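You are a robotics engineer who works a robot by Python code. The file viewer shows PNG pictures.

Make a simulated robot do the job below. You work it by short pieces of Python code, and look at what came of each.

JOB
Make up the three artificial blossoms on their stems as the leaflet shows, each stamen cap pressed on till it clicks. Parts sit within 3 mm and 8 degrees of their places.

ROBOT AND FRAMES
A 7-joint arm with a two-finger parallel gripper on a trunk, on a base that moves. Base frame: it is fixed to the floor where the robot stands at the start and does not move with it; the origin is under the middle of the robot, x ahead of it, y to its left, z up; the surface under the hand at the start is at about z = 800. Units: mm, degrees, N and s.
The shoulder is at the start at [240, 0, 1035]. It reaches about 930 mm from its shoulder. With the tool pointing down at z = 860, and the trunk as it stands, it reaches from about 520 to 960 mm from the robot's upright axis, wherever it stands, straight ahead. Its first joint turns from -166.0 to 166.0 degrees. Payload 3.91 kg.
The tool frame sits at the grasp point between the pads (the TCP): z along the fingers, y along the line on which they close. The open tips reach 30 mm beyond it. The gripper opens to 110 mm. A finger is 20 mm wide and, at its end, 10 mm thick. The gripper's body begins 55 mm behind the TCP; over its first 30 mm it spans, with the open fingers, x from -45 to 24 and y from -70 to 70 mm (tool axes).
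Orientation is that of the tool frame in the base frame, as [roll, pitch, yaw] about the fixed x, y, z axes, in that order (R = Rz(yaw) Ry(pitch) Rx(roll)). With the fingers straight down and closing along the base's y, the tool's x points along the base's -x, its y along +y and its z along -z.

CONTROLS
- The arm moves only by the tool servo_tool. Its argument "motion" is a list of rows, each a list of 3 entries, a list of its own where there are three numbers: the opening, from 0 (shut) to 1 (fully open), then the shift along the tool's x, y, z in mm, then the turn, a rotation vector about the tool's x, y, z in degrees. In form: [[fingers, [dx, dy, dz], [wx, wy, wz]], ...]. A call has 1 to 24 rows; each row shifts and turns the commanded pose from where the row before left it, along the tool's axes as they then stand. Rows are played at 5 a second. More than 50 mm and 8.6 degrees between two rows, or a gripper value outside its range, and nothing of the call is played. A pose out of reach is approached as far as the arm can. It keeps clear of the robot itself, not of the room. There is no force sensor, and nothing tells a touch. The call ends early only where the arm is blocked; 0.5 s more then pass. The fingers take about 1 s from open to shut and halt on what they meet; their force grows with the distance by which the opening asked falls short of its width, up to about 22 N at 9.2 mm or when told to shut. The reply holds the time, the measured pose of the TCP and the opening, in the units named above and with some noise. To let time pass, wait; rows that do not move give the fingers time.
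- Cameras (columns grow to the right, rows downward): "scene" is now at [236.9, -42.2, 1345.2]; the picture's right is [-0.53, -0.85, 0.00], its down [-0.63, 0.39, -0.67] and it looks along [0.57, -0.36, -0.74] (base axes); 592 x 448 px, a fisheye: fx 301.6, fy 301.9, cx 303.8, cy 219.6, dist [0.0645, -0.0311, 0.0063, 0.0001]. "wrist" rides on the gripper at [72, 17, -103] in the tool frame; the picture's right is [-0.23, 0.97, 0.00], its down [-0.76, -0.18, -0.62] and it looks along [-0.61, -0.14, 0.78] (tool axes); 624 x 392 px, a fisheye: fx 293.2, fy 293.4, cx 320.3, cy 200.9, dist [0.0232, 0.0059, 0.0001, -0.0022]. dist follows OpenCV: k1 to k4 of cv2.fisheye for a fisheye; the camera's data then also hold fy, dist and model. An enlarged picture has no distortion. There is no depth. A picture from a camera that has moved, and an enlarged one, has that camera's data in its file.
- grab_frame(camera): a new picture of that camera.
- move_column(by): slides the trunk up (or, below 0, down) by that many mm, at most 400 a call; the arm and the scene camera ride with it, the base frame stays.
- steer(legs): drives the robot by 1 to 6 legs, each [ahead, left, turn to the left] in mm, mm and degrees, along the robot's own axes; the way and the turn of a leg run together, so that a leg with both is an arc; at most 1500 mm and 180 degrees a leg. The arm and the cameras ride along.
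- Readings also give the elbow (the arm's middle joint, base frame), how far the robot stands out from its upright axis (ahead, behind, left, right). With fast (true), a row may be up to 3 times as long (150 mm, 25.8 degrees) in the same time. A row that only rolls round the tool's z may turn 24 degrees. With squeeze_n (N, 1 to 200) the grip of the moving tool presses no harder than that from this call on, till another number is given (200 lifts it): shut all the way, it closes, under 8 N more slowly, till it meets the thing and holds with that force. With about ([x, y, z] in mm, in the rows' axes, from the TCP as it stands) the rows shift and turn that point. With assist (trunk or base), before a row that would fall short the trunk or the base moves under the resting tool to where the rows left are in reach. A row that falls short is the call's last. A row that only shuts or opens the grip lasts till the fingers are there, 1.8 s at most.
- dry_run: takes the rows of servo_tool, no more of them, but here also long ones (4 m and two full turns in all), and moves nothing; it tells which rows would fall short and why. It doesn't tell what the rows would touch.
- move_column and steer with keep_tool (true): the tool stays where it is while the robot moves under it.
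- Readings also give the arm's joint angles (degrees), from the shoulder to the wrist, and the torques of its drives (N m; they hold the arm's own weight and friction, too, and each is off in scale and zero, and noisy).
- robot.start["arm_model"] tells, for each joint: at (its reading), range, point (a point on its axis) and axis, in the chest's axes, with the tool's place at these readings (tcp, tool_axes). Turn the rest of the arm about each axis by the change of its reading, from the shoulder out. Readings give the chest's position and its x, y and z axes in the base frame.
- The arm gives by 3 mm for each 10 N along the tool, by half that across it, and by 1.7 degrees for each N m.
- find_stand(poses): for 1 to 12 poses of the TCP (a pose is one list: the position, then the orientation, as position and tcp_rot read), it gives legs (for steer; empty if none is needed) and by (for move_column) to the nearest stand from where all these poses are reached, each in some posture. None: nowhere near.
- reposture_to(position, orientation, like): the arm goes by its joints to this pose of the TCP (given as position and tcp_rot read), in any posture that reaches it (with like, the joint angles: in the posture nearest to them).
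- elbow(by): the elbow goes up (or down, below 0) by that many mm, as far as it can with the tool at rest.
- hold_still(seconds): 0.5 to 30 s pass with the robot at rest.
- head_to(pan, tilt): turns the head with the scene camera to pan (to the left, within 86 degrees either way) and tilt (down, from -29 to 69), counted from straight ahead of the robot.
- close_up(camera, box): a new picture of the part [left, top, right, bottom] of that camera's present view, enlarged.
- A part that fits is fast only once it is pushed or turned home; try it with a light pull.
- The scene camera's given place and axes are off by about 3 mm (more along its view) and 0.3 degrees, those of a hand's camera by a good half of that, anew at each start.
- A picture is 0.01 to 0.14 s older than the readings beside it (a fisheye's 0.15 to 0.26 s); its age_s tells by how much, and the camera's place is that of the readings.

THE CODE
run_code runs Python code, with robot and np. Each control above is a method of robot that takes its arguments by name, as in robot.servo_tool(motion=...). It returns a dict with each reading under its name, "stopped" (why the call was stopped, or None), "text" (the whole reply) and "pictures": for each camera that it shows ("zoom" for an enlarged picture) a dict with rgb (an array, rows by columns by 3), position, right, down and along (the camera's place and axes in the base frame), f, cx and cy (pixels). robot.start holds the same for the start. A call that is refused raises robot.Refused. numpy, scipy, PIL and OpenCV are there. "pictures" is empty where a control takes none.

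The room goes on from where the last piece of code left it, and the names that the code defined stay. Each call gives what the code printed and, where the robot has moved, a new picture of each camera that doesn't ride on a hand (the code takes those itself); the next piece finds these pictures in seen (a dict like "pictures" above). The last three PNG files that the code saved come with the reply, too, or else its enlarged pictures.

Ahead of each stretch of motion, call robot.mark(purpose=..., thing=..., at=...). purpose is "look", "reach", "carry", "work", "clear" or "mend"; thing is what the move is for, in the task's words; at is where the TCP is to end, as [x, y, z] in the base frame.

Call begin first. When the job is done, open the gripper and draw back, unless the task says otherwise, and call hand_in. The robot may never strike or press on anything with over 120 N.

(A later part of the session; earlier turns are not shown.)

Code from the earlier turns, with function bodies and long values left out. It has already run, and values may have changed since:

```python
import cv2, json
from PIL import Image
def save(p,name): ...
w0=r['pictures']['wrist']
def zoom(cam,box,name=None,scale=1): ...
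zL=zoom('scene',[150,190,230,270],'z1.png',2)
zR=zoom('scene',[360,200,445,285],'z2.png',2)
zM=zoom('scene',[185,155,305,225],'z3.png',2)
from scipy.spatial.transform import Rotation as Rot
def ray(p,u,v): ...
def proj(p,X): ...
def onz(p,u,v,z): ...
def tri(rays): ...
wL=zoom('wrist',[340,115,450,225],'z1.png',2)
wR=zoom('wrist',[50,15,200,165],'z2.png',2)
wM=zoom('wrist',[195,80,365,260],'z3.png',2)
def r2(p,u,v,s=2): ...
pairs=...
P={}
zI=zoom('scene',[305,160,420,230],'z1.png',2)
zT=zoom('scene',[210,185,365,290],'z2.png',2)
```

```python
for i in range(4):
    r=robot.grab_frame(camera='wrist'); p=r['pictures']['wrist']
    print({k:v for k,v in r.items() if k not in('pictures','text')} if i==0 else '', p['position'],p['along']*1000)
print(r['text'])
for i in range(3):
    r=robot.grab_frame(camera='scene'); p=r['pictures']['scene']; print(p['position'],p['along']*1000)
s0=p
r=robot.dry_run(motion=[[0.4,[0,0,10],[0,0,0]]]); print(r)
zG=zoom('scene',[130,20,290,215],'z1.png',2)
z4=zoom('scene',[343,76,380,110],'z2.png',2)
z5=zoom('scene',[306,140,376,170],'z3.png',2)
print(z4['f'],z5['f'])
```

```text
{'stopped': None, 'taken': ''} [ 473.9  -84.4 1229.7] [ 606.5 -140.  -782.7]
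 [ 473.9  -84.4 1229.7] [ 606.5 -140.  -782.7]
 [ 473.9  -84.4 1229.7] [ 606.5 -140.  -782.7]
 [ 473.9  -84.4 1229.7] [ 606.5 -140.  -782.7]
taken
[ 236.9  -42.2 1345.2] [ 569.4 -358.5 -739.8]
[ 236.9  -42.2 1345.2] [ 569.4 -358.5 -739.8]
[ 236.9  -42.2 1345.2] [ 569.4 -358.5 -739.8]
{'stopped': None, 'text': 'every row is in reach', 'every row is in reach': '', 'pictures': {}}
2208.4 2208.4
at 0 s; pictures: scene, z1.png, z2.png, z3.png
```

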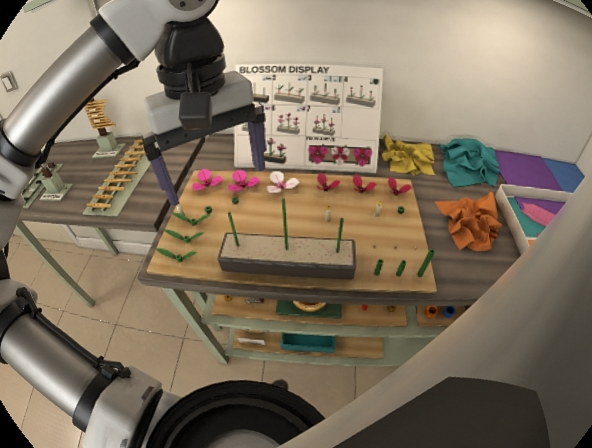

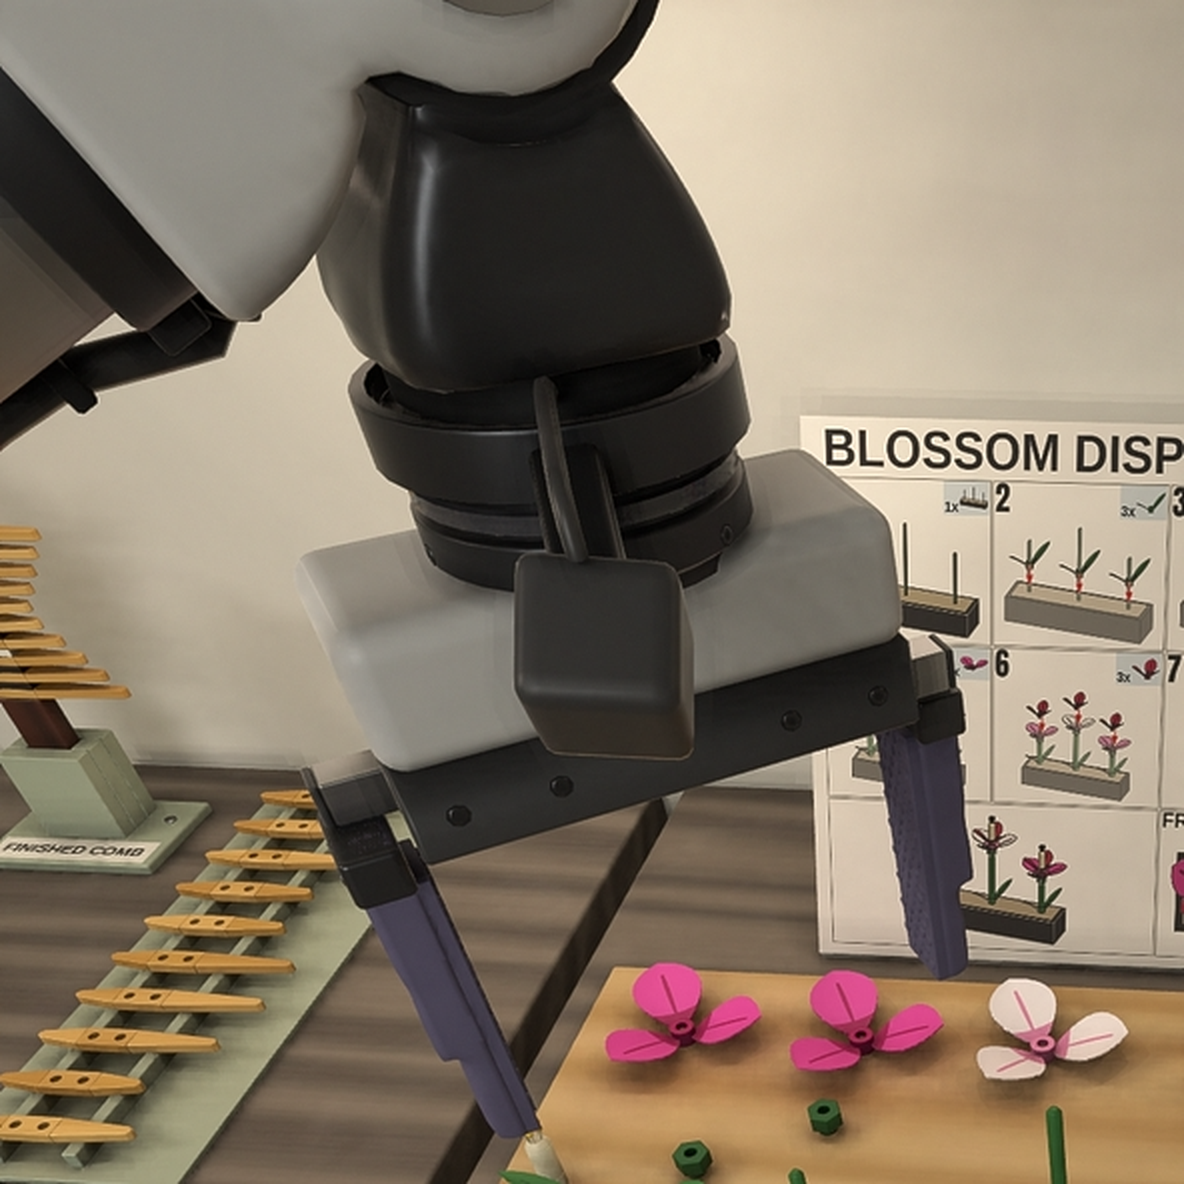

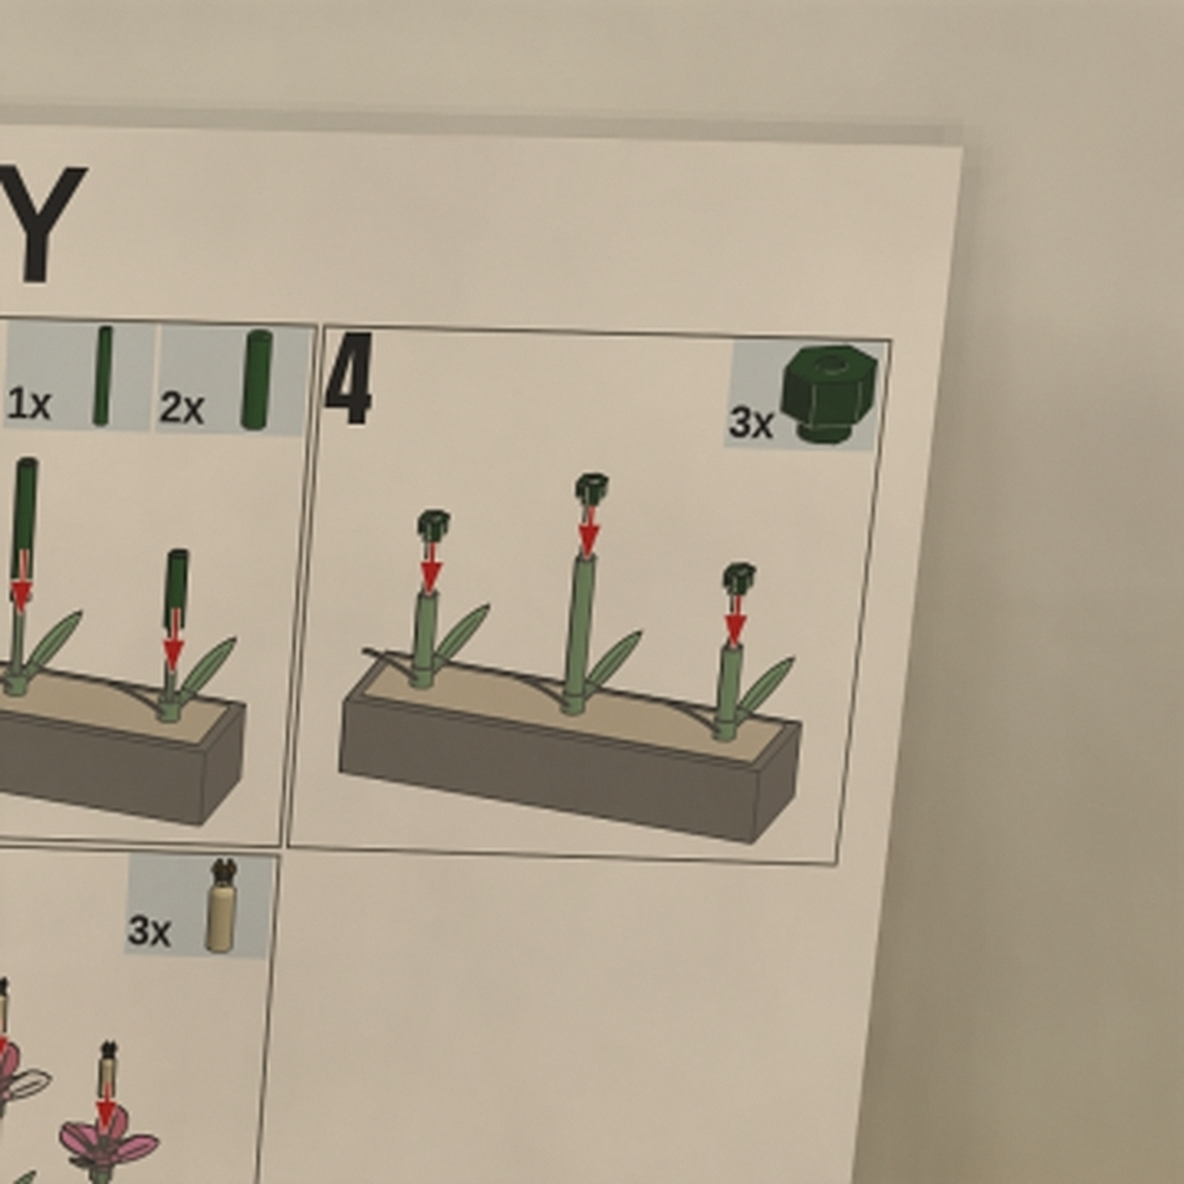

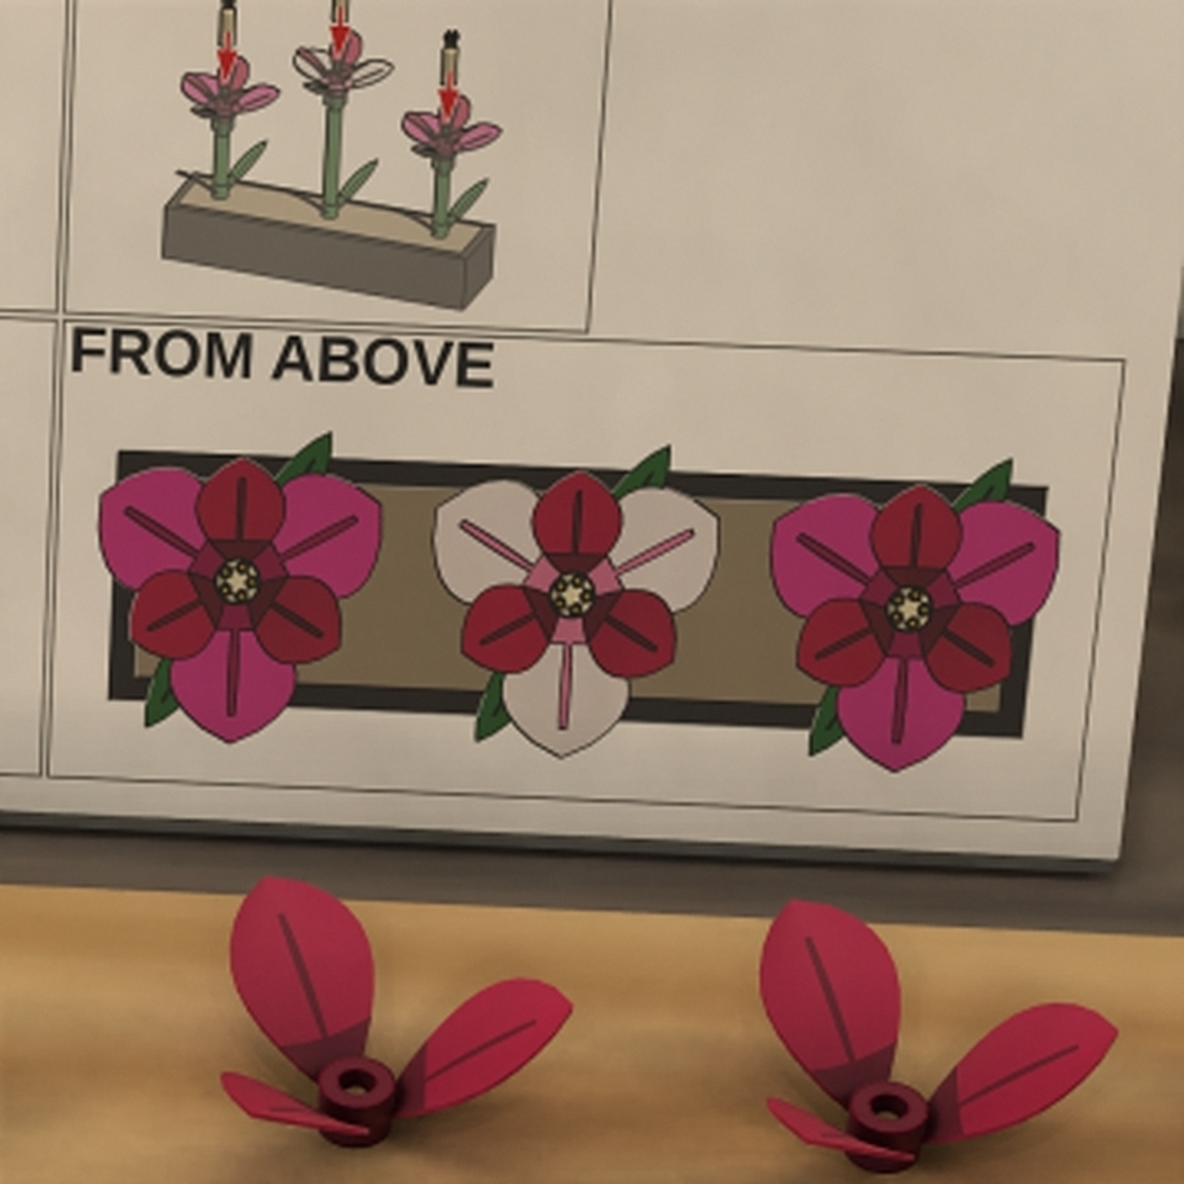

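```python
src=np.float32([[66,320],[1125,360],[1077,820],[48,775]])
H=cv2.getPerspectiveTransform(src,np.float32([[0,0],[1,0],[1,1],[0,1]]))
f=lambda pts: cv2.perspectiveTransform(np.float32([pts]),H)[0]
fl=[dict(c=(236,581),ot=[(101,495),(381,505),(229,743)],it=[(243,457),(132,644),(338,652)],lf=[(332,432),(145,726)]),
    dict(c=(570,595),ot=[(437,508),(719,517),(561,758)],it=[(581,470),(463,659),(673,668)],lf=[(670,446),(476,741)]),
    dict(c=(908,609),ot=[(775,522),(1059,532),(894,772)],it=[(922,484),(798,673),(1010,683)],lf=[(1012,459),(809,755)])]
for F in fl:
    c=f([F['c']])[0]; ot=f(F['ot'])-c
    w=ot[1,0]-ot[0,0]; h=ot[2,1]-(ot[0,1]+ot[1,1])/2
    asp=(h/1.5)/(w/np.sqrt(3))
    S=np.array([asp,-1]); sp=(f([fl[2]['c']])[0,0]-f([fl[0]['c']])[0,0])/2*asp
    out=[]
    for k in('ot','it','lf'):
        q=(f(F[k])-c)*S*106/sp; out.append((np.round(np.degrees(np.arctan2(q[:,1],q[:,0])),1),np.round(np.hypot(*q.T),1)))
    print(round(asp,3),out)
im=cv2.resize(z5['rgb'],None,fx=2,fy=2,interpolation=cv2.INTER_CUBIC)
H2=cv2.getPerspectiveTransform(src,np.float32([[0,0],[1500,0],[1500,1500/asp],[0,1500/asp]]))
Image.fromarray(cv2.warpPerspective(im,H2,(1500,int(1500/asp)),flags=cv2.INTER_CUBIC)).save('z1.png')

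from scipy.optimize import least_squares
OBS=[]  # (name, camkind, pose dict, unit ray in world(reported), sigma in rad)
def addobs(name,kind,p,u,v,s=2,sig=0.7):
    o,d=r2(p,u,v,s)
    C=np.stack([p['right'],p['down'],p['along']],1); U_,_,Vt=np.linalg.svd(C); C=U_@Vt
    OBS.append((name,kind,o,C,C.T@d,sig/p['f']))
for k,(a,b) in pairs.items():
    sg=2.0 if ('tip' in k and 'out' in k) or k in('cap3top','stemLb','stemMb') else 0.7
    addobs(k,'s',*a,sig=sg); addobs(k,'w',*b,sig=sg)
addobs('stemR','s',zT,1004,443); addobs('stemR','w',wR,922,839)
addobs('stemRb','s',zT,972,693,sig=2); addobs('stemRb','w',wR,1105,740,sig=2)
addobs('in3','s',zI,920,560); addobs('in3','w',wR,701,1126)
addobs('in2','s',zI,562,542); addobs('in2','w',wR,946,1197)
SAMEZ=[['leafA','leafB','leafC'],['cal1','cal2','cal3'],['slv1','slv2'],['peg1','peg2','peg3'],['stemL','stemR'],['stemLb','stemMb','stemRb'],['out1','out2','outW'],['in2','in3'],
       ['leafA_tipR','leafB_tipR','leafC_tipR','leafB_tipL','leafC_tipL'],['out2_tipR','out2_tipB','out2_tipL']]
VERT=[('stemL','stemLb'),('stemM','stemMb'),('stemR','stemRb')]
CAL={'s':np.zeros(6),'w':np.zeros(6)}
def cray(kind,o,C,dc,cal=None):
    c=(cal or CAL)[kind]
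    return o+C@c[:3], C@Rot.from_rotvec(np.radians(c[3:])).apply(dc)
def BA(verbose=True):
    names=sorted({o[0] for o in OBS if sum(1 for q in OBS if q[0]==o[0])>=2})
    ob=[o for o in OBS if o[0] in names]
    X0=np.array([tri([cray(*o[1:5]) for o in ob if o[0]==n])[0] for n in names])
    ix={n:i for i,n in enumerate(names)}
    oi=np.array([ix[o[0]] for o in ob]); isw=np.array([o[1]=='w' for o in ob])
    oo=np.array([o[2] for o in ob]); CC=np.array([o[3] for o in ob]); dd=np.array([o[4] for o in ob]); sg=np.array([o[5] for o in ob])
    e1=np.cross(dd,[0,1,0.01]); e1/=np.linalg.norm(e1,axis=1)[:,None]; e2=np.cross(dd,e1)
    dist=np.linalg.norm(X0[oi]-oo,axis=1); sgm=np.hypot(sg*dist,0.1)
    def res(x,raw=False):
        X=x[12:].reshape(-1,3)
        t=np.where(isw[:,None],x[6:9],x[0:3]); rv=np.where(isw[:,None],x[9:12],x[3:6])
        q=np.einsum('nji,nj->ni',CC,X[oi]-oo)-t
        q=Rot.from_rotvec(-np.radians(rv)).apply(q)
        q=q/np.linalg.norm(q,axis=1)[:,None]*dist[:,None]
        a=(q*e1).sum(1); b=(q*e2).sum(1)
        if raw: return np.hypot(a,b)
        R=[a/sgm,b/sgm,x[0:3]/[3,3,5],x[3:6]/0.3,x[6:9]/[1.8,1.8,3],x[9:12]/0.2]
        for g in SAMEZ:
            z=np.array([X[ix[n],2] for n in g if n in ix])
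            if len(z)>1: R.append((z-z.mean())/(0.7 if 'tip' in g[0] else 0.1))
        for a_,b_ in VERT: R.append((X[ix[a_],:2]-X[ix[b_],:2])/0.3)
        return np.concatenate(R)
    s=least_squares(res,np.r_[CAL['s'],CAL['w'],X0.ravel()],loss='soft_l1',f_scale=2)
    CAL['s']=s.x[:6]; CAL['w']=s.x[6:12]
    cov=np.linalg.inv(s.jac.T@s.jac); sd=np.sqrt(np.diag(cov)); rr=res(s.x,True)
    print('cal',CAL,'sd',sd[:12],'cost',s.cost,len(ob))
    for n in names:
        P[n]=s.x[12:].reshape(-1,3)[ix[n]]
        if verbose is True or (verbose and any(v in n for v in verbose)): print(n,P[n],sd[12:].reshape(-1,3)[ix[n]],np.round(rr[oi==ix[n]],2))
BA()
```

```text
2.302 [(array([150.3,  29.8, -89.6]), array([50.8, 51.3, 51.4])), (array([  89.7, -146.6,  -32. ]), array([38.7, 38.6, 39.7])), (array([  59.7, -119.7]), array([55. , 54.2]))]
2.322 [(array([150. ,  30. , -89.1]), array([50.4, 51.7, 51.1])), (array([  89. , -146.7,  -32. ]), array([38.5, 38.8, 40.3])), (array([  59.3, -119.5]), array([54.5, 53.9]))]
2.313 [(array([150.1,  29.9, -89.6]), array([50.5, 51.3, 51.1])), (array([  88.9, -146.8,  -32.5]), array([38.6, 39. , 40.3])), (array([  59.5, -119.8]), array([54.8, 54.1]))]
cal {'s': array([-0.5 , -1.49, -2.  ,  0.15, -0.32, -0.13]), 'w': array([-0.1 , -0.55,  0.72,  0.04, -0.08,  0.09])} sd [2.07 2.15 4.33 0.17 0.16 0.15 1.59 1.69 2.89 0.16 0.15 0.16] cost 5.8418571409083375 64
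cal1 [ 806.71 -110.29  820.9 ] [8.26 2.33 9.25] [0.07 0.05]
cal2 [ 799.79 -182.43  820.9 ] [8.13 3.06 9.25] [0.1  0.11]
cal3 [ 547.59 -523.08  820.9 ] [3.82 9.17 9.25] [0.02 0.17]
cap3top [ 573.76 -464.43  850.29] [5.07 8.93 9.83] [0.01 0.07]
in2 [ 661.44 -485.98  817.4 ] [5.7  8.5  9.43] [0.19 0.66]
in3 [ 605.38 -562.66  817.4 ] [ 4.78 10.01  9.43] [0.1  0.37]
leafA [701.03   1.7  818.04] [6.13 2.65 9.1 ] [0.14 0.11]
leafA_tipR [671.44 -40.67 840.35] [5.56 2.19 8.65] [0.06 0.04]
leafB [745.7  -31.04 818.04] [6.95 2.37 9.1 ] [0.15 0.11]
leafB_tipL [778.03  11.49 840.19] [7.56 2.83 8.68] [0.23 0.17]
leafB_tipR [716.21 -73.47 840.28] [6.39 2.11 8.67] [0.1  0.08]
leafC [790.52 -63.64 818.04] [7.8  2.25 9.1 ] [0.09 0.08]
leafC_tipL [822.98 -21.23 840.29] [8.42 2.53 8.69] [0.06 0.05]
leafC_tipR [ 761.36 -106.23  840.23] [7.24 2.23 8.69] [0.13 0.1 ]
out1 [ 914.03 -141.5   816.27] [10.76  2.8   9.74] [0.1  0.11]
out2 [ 851.6  -226.56  816.26] [9.49 3.9  9.74] [0.11 0.12]
out2_tipB [ 908.22 -234.89  820.59] [12.65  4.71 11.25] [0.37 0.4 ]
out2_tipL [ 838.56 -182.64  820.58] [10.94  3.6  11.24] [0.56 0.64]
out2_tipR [ 830.16 -269.71  820.56] [10.75  5.35 11.24] [0.41 0.44]
outW [ 789.53 -311.82  816.26] [8.24 5.39 9.74] [0.12 0.15]
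peg1 [ 499.93 -392.39  813.77] [3.07 6.5  9.25] [0.1  0.59]
peg2 [ 471.45 -431.32  813.77] [2.83 7.25 9.25] [0.03 0.21]
peg3 [ 443.09 -470.29  813.77] [2.7  8.01 9.25] [0.08 0.47]
slv1 [ 443.31 -351.34  852.04] [2.52 5.68 8.45] [0.05 0.25]
slv2 [ 414.79 -390.26  852.05] [2.49 6.42 8.45] [0.11 0.7 ]
slv3 [ 386.43 -429.4   892.1 ] [2.56 7.19 7.75] [0.02 0.14]
stemL [ 628.14 -123.42  956.92] [4.72 2.06 6.39] [0.07 0.06]
stemLb [ 628.16 -123.4   856.88] [4.73 2.09 8.31] [0.29 0.36]
stemM [ 567.83 -205.92  997.41] [3.71 3.04 5.66] [0.04 0.03]
stemMb [ 567.83 -205.92  856.88] [3.72 3.06 8.31] [0.17 0.14]
stemR [ 507.74 -288.55  956.91] [2.91 4.45 6.39] [0.06 0.03]
stemRb [ 507.71 -288.58  856.88] [2.93 4.46 8.31] [0.39 0.77]
at 0 s; pictures: z1.png
```

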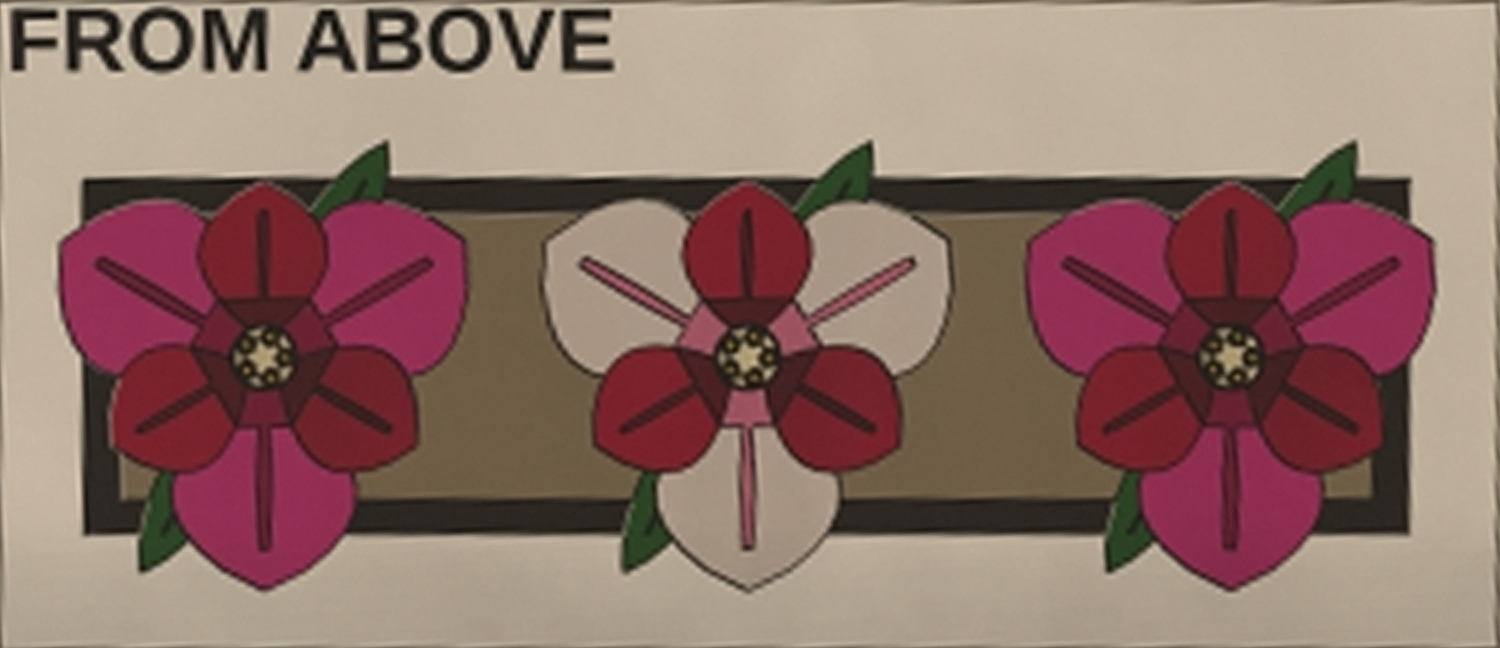

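```python
from scipy.spatial.transform import Slerp
AM=robot.start['arm_model']
def fk(q,chest=(140,0,1035)):
    T=np.eye(4); pts=[]
    for a,a0,p,ax in zip(q,AM['at'],AM['point'],AM['axis']):
        ax=np.array(ax)/np.linalg.norm(ax); pts.append(T[:3,:3]@p+T[:3,3]+chest)
        R=Rot.from_rotvec(ax*np.radians(a-a0)).as_matrix(); M=np.eye(4); M[:3,:3]=R; M[:3,3]=p-R@np.array(p); T=T@M
    return T[:3,:3]@AM['tcp']+T[:3,3]+chest, T[:3,:3]@np.array(AM['tool_axes']).T, np.array(pts)
# camera (as reported) in tool frame
R0=np.array(AM['tool_axes']).T; R0=Rot.from_matrix(R0).as_matrix(); p0=np.array([546.0,-102.5,1128.2])
def camR(p):
    C=np.stack([p['right'],p['down'],p['along']],1); U_,_,Vt=np.linalg.svd(C); return U_@Vt
Rtc=R0.T@camR(w0); ptc=R0.T@(w0['position']-p0)
def tcp_of(p):
    R=camR(p)@Rtc.T; return p['position']-R@ptc, R
def toolR(az,tilt=0,roll=0):
    # az: base azimuth toward which tool +x (camera side) points; tilt>0 leans the hand toward the camera side
    a=np.radians(az); x=np.array([np.cos(a),np.sin(a),0]); z=np.array([0,0,-1.]); y=np.cross(z,x)
    return np.stack([x,y,z],1)@Rot.from_euler('y',-tilt,degrees=True).as_matrix()@Rot.from_euler('x',roll,degrees=True).as_matrix()
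print(ptc, toolR(0,37))
CMD={'p':p0.copy(),'R':R0.copy(),'g':1.0}
def rel(p,R,p1,R1,g):
    return [float(g),(R.T@(p1-p)).tolist(),np.degrees(Rot.from_matrix(R.T@R1).as_rotvec()).tolist()]
def dry(wps):
    p,R=CMD['p'],CMD['R']; rows=[]
    for p1,R1 in wps:
        rows.append(rel(p,R,np.array(p1,float),R1,0.3)); p,R=np.array(p1,float),R1
    return robot.dry_run(motion=rows)['text']
UA=-126.1
def cr(p,u,v,s=2,kind='w'):
    o,d=r2(p,u,v,s); C=camR(p); return cray(kind,o,C,C.T@d)
# finger tip corners in tool frame
for p,u,v,y in[(wM,228,598,-55),(wM,326,780,-55),(wL,950,75,55),(wL,947,440,55)]:
    o,d=cr(p,u,v); o=R0.T@(o-p0); d=R0.T@d; print(o+d*(y-o[1])/d[1], o+d*(30-o[2])/d[2])
for az,t in[(UA+180,37),(UA,-37)]:
    Rg=toolR(az,t); Rp=toolR(az+60,t)
    g=P['leafA']-[0,0,6]-Rg@[0,0,24]
    pl=P['stemLb']+[0,0,8]-Rp@[0,0,24]
    print(az,t,dry([(g+[0,0,80],Rg),(g,Rg),(g+[0,0,170],Rg),(pl+[0,0,120],Rp),(pl,Rp)]))
```

```text
[  72.09   18.07 -101.51] [[ 0.8  0.  -0.6]
 [ 0.  -1.   0. ]
 [-0.6  0.  -0.8]]
[  9.16 -55.    31.12] [  9.7  -54.38  30.  ]
[ -9.98 -55.    31.13] [ -9.27 -54.37  30.  ]
[12.35 55.   24.08] [ 9.52 56.76 30.  ]
[-5.78 55.   24.23] [-9.38 56.71 30.  ]
53.900000000000006 37 would fall short: row 1, 2, 3, 4, 5 (row 1: joint 6, 7 at its end (1 is at the shoulder); short by 144.0 mm and 62.0 degrees; another posture of the arm reaches the last pose; with assist the robot looks for a place from which the rows are in reach)
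-126.1 -37 every row is in reach
at 0 s; pictures: scene
```

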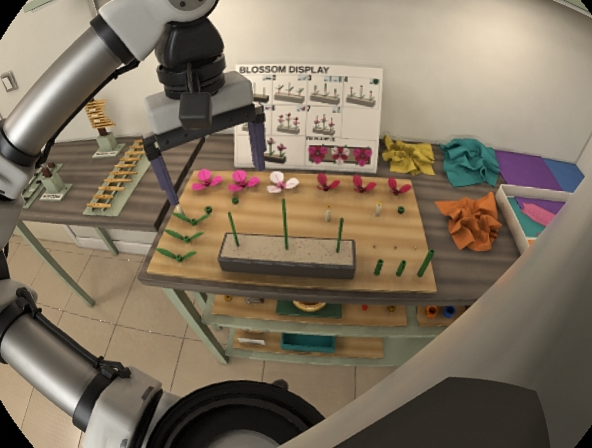

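```python
LOG=[]
def plan(wps,step=36,astep=7.5,blend=30,gs=None):
    # wps: list of (pos,R,opening mm or None). Rounded corners, eased speed.
    pts=[CMD['p']]+[np.array(w[0],float) for w in wps]; Rs=[CMD['R']]+[w[1] for w in wps]
    gg=[CMD['g']]
    for w in wps: gg.append(gg[-1] if len(w)<3 or w[2] is None else w[2]/110)
    n=len(pts); N=200
    s=np.linspace(0,n-1,(n-1)*N+1)
    Pp=np.stack([np.interp(s,range(n),[p[k] for p in pts]) for k in range(3)],1)
    for i in range(1,n-1):
        a=np.linalg.norm(pts[i]-pts[i-1]); b=np.linalg.norm(pts[i+1]-pts[i])
        if a<1e-3 or b<1e-3: continue
        fa=min(blend/a,0.5); fb=min(blend/b,0.5)
        A=pts[i]+(pts[i-1]-pts[i])*fa; B=pts[i]+(pts[i+1]-pts[i])*fb
        m=(s>=i-fa)&(s<=i+fb); t=np.where(s[m]<i,(s[m]-i+fa)/fa/2,0.5+(s[m]-i)/fb/2)[:,None]
        Pp[m]=(1-t)**2*A+2*t*(1-t)*pts[i]+t**2*B
    sl=Slerp(range(n),Rot.from_matrix(Rs)); RR=sl(s)
    c=np.maximum(np.linalg.norm(np.diff(Pp,axis=0),axis=1)/step,np.degrees((RR[:-1].inv()*RR[1:]).magnitude())/astep)+1e-9
    c=np.r_[0,np.cumsum(c)]; L=c[-1]
    k=1
    while True:
        w=np.minimum(1,np.minimum(np.arange(1,k+1),np.arange(k,0,-1))/2.5)
        if w.sum()>=L or (k==1 and L<0.4): break
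        k+=1
    cs=np.cumsum(w)/w.sum()*L; ss=np.clip(np.interp(cs,c,s),0,n-1); ss[-1]=n-1
    out=[]
    for x in ss:
        out.append((np.array([np.interp(x,s,Pp[:,j]) for j in range(3)]),sl([x]).as_matrix()[0],float(np.interp(x,range(n),gg))))
    return out
ST={}
def play(seq,**kw):
    for i in range(0,len(seq),24):
        rows=[];p,R=CMD['p'],CMD['R']
        for p1,R1,g in seq[i:i+24]:
            rows.append(rel(p,R,p1,R1,g)); p,R=p1,R1
        r=robot.servo_tool(motion=rows,**kw)
        CMD.update(p=p.copy(),R=R.copy(),g=g); ST['r']=r
        if r['stopped']: print('STOPPED',r['text']); break
    w=r['pictures'].get('wrist') or robot.grab_frame(camera='wrist')['pictures']['wrist']
    ST['w']=w; ST['p'],ST['R']=tcp_of(w)
    LOG.append((CMD['p'].copy(),CMD['R'].copy(),ST['p'],ST['R'],r['position'],r['tcp_rot'],r['joint angles'],r['joint torques']))
    print('t',r['time'],'rows',len(seq),'cmd',CMD['p'],'cam-cmd',ST['p']-CMD['p'],np.degrees(Rot.from_matrix(ST['R']@CMD['R'].T).as_rotvec()),'read-cmd',np.array(r['position'])-CMD['p'],'open',r['opening'],'\n   q',r['joint angles'],'tq',r['joint torques'])
    return r
def move(wps,step=36,astep=7.5,blend=30,**kw): return play(plan(wps,step,astep,blend),**kw)
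TL=42
RgL=toolR(UA,-TL)
gA=P['leafA']+[0,0,-5.5]+4.5*np.array([np.cos(np.radians(UA)),np.sin(np.radians(UA)),0])-RgL@[0,0,30]
robot.mark(purpose='reach',thing='leaf pair',at=gA.tolist())
r=move([(gA+[0,0,150],RgL,30)])
print(r['text'])
w1=ST['w']; save(w1,'z1.png')
```

```text
t 2.7 rows 11 cmd [710.21  14.29 984.83] cam-cmd [1.04 0.   3.1 ] [-0.03  0.06  0.06] read-cmd [-0.81 -0.19  1.67] open 30.2 
   q [-55.9, 95.7, 81.0, 85.9, 42.1, 100.6, 87.4] tq [0.2, 18.04, -9.01, 0.08, -0.68, -0.14, -0.2]
time: 2.7
position: [709.4, 14.1, 986.5]
tcp_rot: [179.7, -42.2, -126.0]
opening: 30.2
joint angles: [-55.9, 95.7, 81.0, 85.9, 42.1, 100.6, 87.4]
joint torques: [0.2, 18.04, -9.01, 0.08, -0.68, -0.14, -0.2]
elbow: [471.0, 276.7, 1077.1]
joints allow a turn about the tool's z of: [90.0, -280.0]
trunk travel left (down, up): [-550.0, 132.0]
robot x, y, heading: [-1.6, 0.6, 0.0]
stands out: [852.0, 340.0, 341.0, 340.0]
chest position: [140.3, 0.0, 1035.1]
chest axes: [[1.0, 0.0, 0.0], [0.0, 1.0, 0.0001], [0.0, -0.0001, 1.0]]
head pan, tilt: [-32.2, 47.7]
at 3 s; pictures: scene, z1.png
```

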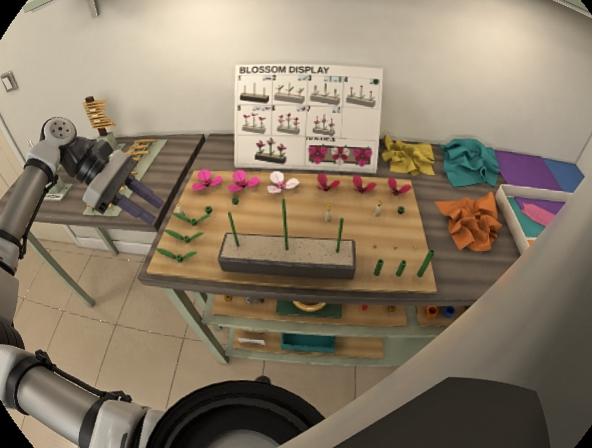

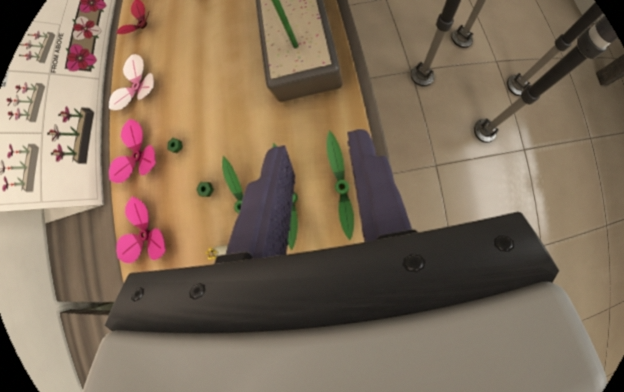

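```python
print(r['pictures'].keys())
for k,p in r['pictures'].items(): print(k,p['position'],p['along']*1000,p['right']*1000)
print('seen',seen['scene']['position'],seen['scene']['along']*1000)
for i in range(3):
    p=robot.grab_frame(camera='wrist')['pictures']['wrist']; print(p['position'],p['along']*1000,p['right']*1000,p['age_s'])
Rr=Rot.from_euler('xyz',r['tcp_rot'],degrees=True).as_matrix()
print(Rr.T@(p['position']-r['position']), fk(r['joint angles'])[0])
z6=zoom('scene',[232,95,312,172],'z1.png',2)
w1a=zoom('wrist',[100,105,260,275],'z2.png',2)
w1b=zoom('wrist',[255,100,405,250],'z3.png',2)
```

```text
dict_keys([])
seen [ 236.9  -42.2 1345.8] [ 569.4 -358.4 -739.8]
[ 705.2   36.6 1111.6] [  69.1 -142.  -987.5] [-688.6  709.4 -150.1] 0.201
[ 705.2   36.6 1111.6] [  69.1 -142.  -987.5] [-688.6  709.4 -150.1] 0.201
[ 705.2   36.6 1111.6] [  69.1 -142.  -987.5] [-688.6  709.4 -150.1] 0.201
[  72.38   17.16 -103.16] [710.31  14.12 985.73]
at 3 s; pictures: z1.png, z2.png, z3.png
```

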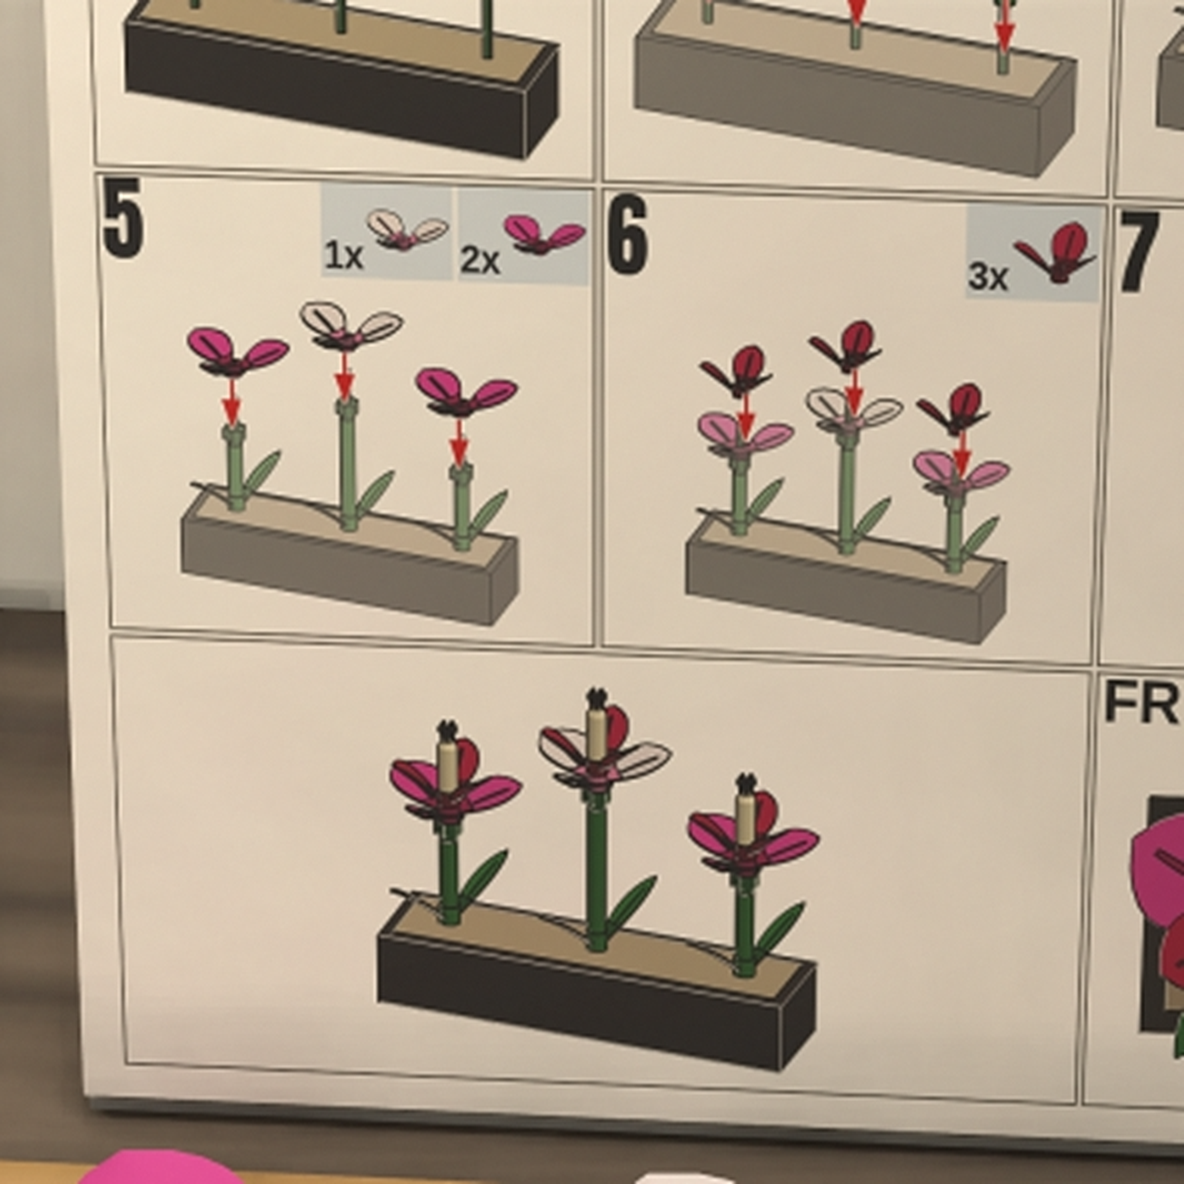

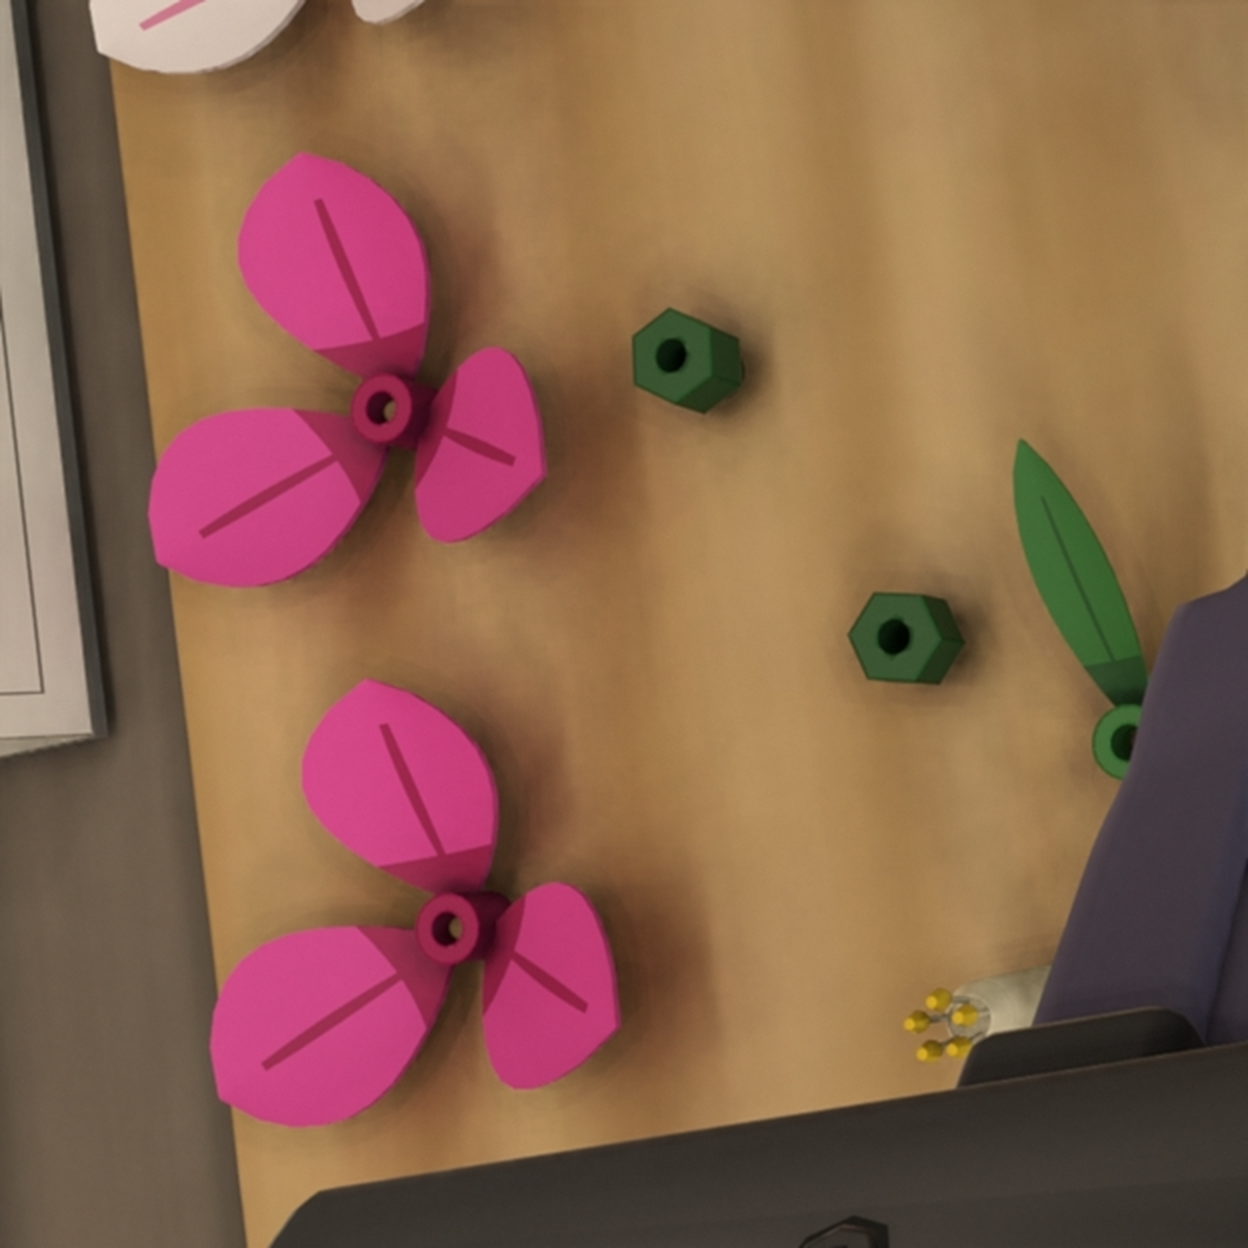

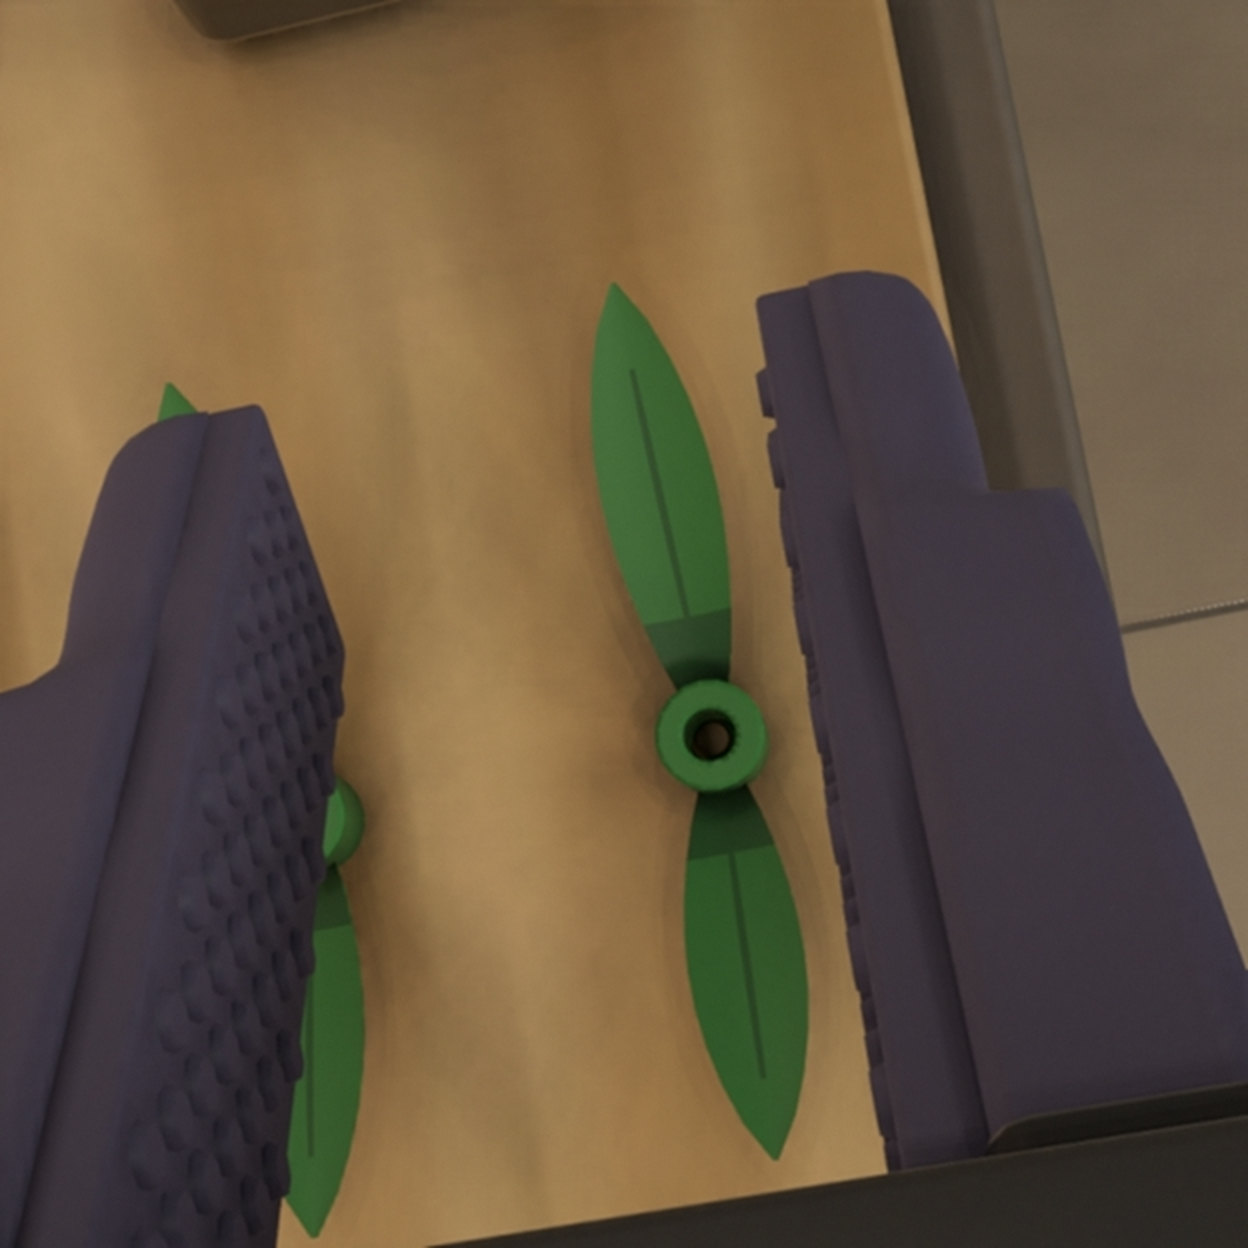

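```python
w1c=zoom('wrist',[240,0,350,110],'z1.png',2)
w1d=zoom('wrist',[85,0,195,115],'z2.png',2)
for n,u,v in[('out1',447,929),('out2',382,409),('cal1',894,636),('cal2',671,355),('leafC_tipR',1021,438)]: addobs(n,'w',w1a,u,v)
for n,u,v in[('out2_tipR',303,152),('out2_tipB',157,563),('out2_tipL',546,473)]: addobs(n,'w',w1a,u,v,sig=1.5)
for n,u,v in[('leafA',710,734),('leafA_tipR',614,282),('leafA_tipL',776,1161),('leafB_tipR',168,381),('leafB_tipL',315,1239)]: addobs(n,'w',w1b,u,v)
addobs('leafA_tipL','s',zL,92,848)
SAMEZ[8].append('leafA_tipL')
# drop the unsure petal tip picks
OBS[:]=[o for o in OBS if not (o[0] in('out2_tipB','out2_tipL') and np.linalg.norm(o[2]-w1a['position'])>5)]
addobs('out2_tipL','s',zM,467,611,sig=1.5); addobs('out2_tipL','w',wM,876,988,sig=1.5)
SAMEZ[9]=['out2_tipR','out2_tipL']
BA()
```

```text
cal {'s': array([-1.49, -4.01,  0.73,  0.11, -0.46, -0.08]), 'w': array([-0.1 ,  0.54,  0.78, -0.05,  0.08,  0.12])} sd [1.78 1.48 2.74 0.12 0.1  0.14 1.39 1.03 2.15 0.12 0.09 0.14] cost 14.36819291869972 75
cal1 [ 807.35 -109.09  823.65] [1.63 1.55 2.  ] [0.2  0.11 0.06]
cal2 [ 800.71 -180.97  823.64] [1.66 1.76 2.  ] [0.13 0.37 0.2 ]
cal3 [ 549.63 -518.95  823.65] [1.51 3.25 2.  ] [0.06 0.42]
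cap3top [ 574.94 -460.01  853.9 ] [3.34 5.23 5.32] [0.01 0.04]
in2 [ 662.04 -481.44  821.07] [2.14 3.56 2.91] [0.17 0.57]
in3 [ 606.43 -557.26  821.06] [1.98 4.07 2.91] [0.12 0.41]
leafA [700.6    1.82 823.1 ] [1.09 1.35 1.99] [0.21 0.11 0.12]
leafA_tipL [731.19  43.81 846.65] [1.23 1.34 1.97] [0.07 0.16]
leafA_tipR [670.38 -40.36 846.43] [0.97 1.39 1.9 ] [0.23 0.07 0.13]
leafB [744.83 -30.48 823.1 ] [1.34 1.41 1.99] [0.15 0.11]
leafB_tipL [775.9   11.67 846.01] [1.47 1.37 2.  ] [0.35 0.33 0.24]
leafB_tipR [714.94 -72.7  846.05] [1.16 1.45 1.91] [0.22 0.15 0.16]
leafC [789.26 -62.72 823.1 ] [1.56 1.46 1.99] [0.06 0.05]
leafC_tipL [820.53 -20.81 846.08] [1.79 1.43 2.04] [0.14 0.1 ]
leafC_tipR [ 759.63 -104.89  845.83] [1.39 1.52 1.94] [0.21 0.14 0.08]
out1 [ 914.93 -140.02  818.3 ] [2.23 1.71 2.08] [0.43 0.06 0.3 ]
out2 [ 852.94 -225.01  818.29] [1.98 1.93 2.08] [0.03 0.18 0.11]
out2_tipL [ 831.95 -179.16  830.34] [1.96 1.86 2.2 ] [0.17 0.3  0.64]
out2_tipR [ 823.74 -264.52  830.16] [2.02 2.24 2.21] [0.83 0.94 0.13]
outW [ 790.79 -309.85  818.3 ] [1.91 2.21 2.08] [0.27 0.31]
peg1 [ 501.88 -388.8   817.62] [1.11 2.85 2.49] [0.1  0.57]
peg2 [ 473.65 -427.32  817.62] [1.12 3.08 2.49] [0.03 0.22]
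peg3 [ 445.56 -465.86  817.62] [1.16 3.32 2.49] [0.08 0.48]
slv1 [ 445.64 -348.16  855.77] [1.   2.65 2.35] [0.04 0.19]
slv2 [ 417.4  -386.66  855.77] [1.07 2.87 2.35] [0.1  0.62]
slv3 [ 389.34 -425.61  895.24] [1.18 3.17 2.37] [0.01 0.04]
stemL [ 628.09 -122.4   960.55] [1.18 1.54 2.04] [0.15 0.11]
stemLb [ 628.13 -122.34  861.62] [1.2  1.56 2.39] [0.45 0.41]
stemM [ 568.23 -204.04 1000.75] [1.09 1.84 2.04] [0.08 0.05]
stemMb [ 568.28 -203.99  861.62] [1.1  1.86 2.39] [0.29 0.38]
stemR [ 508.93 -285.66  960.54] [1.05 2.23 2.04] [0.05 0.12]
stemRb [ 508.92 -285.68  861.62] [1.08 2.24 2.39] [0.36 0.54]
at 3 s; pictures: z1.png, z2.png
```

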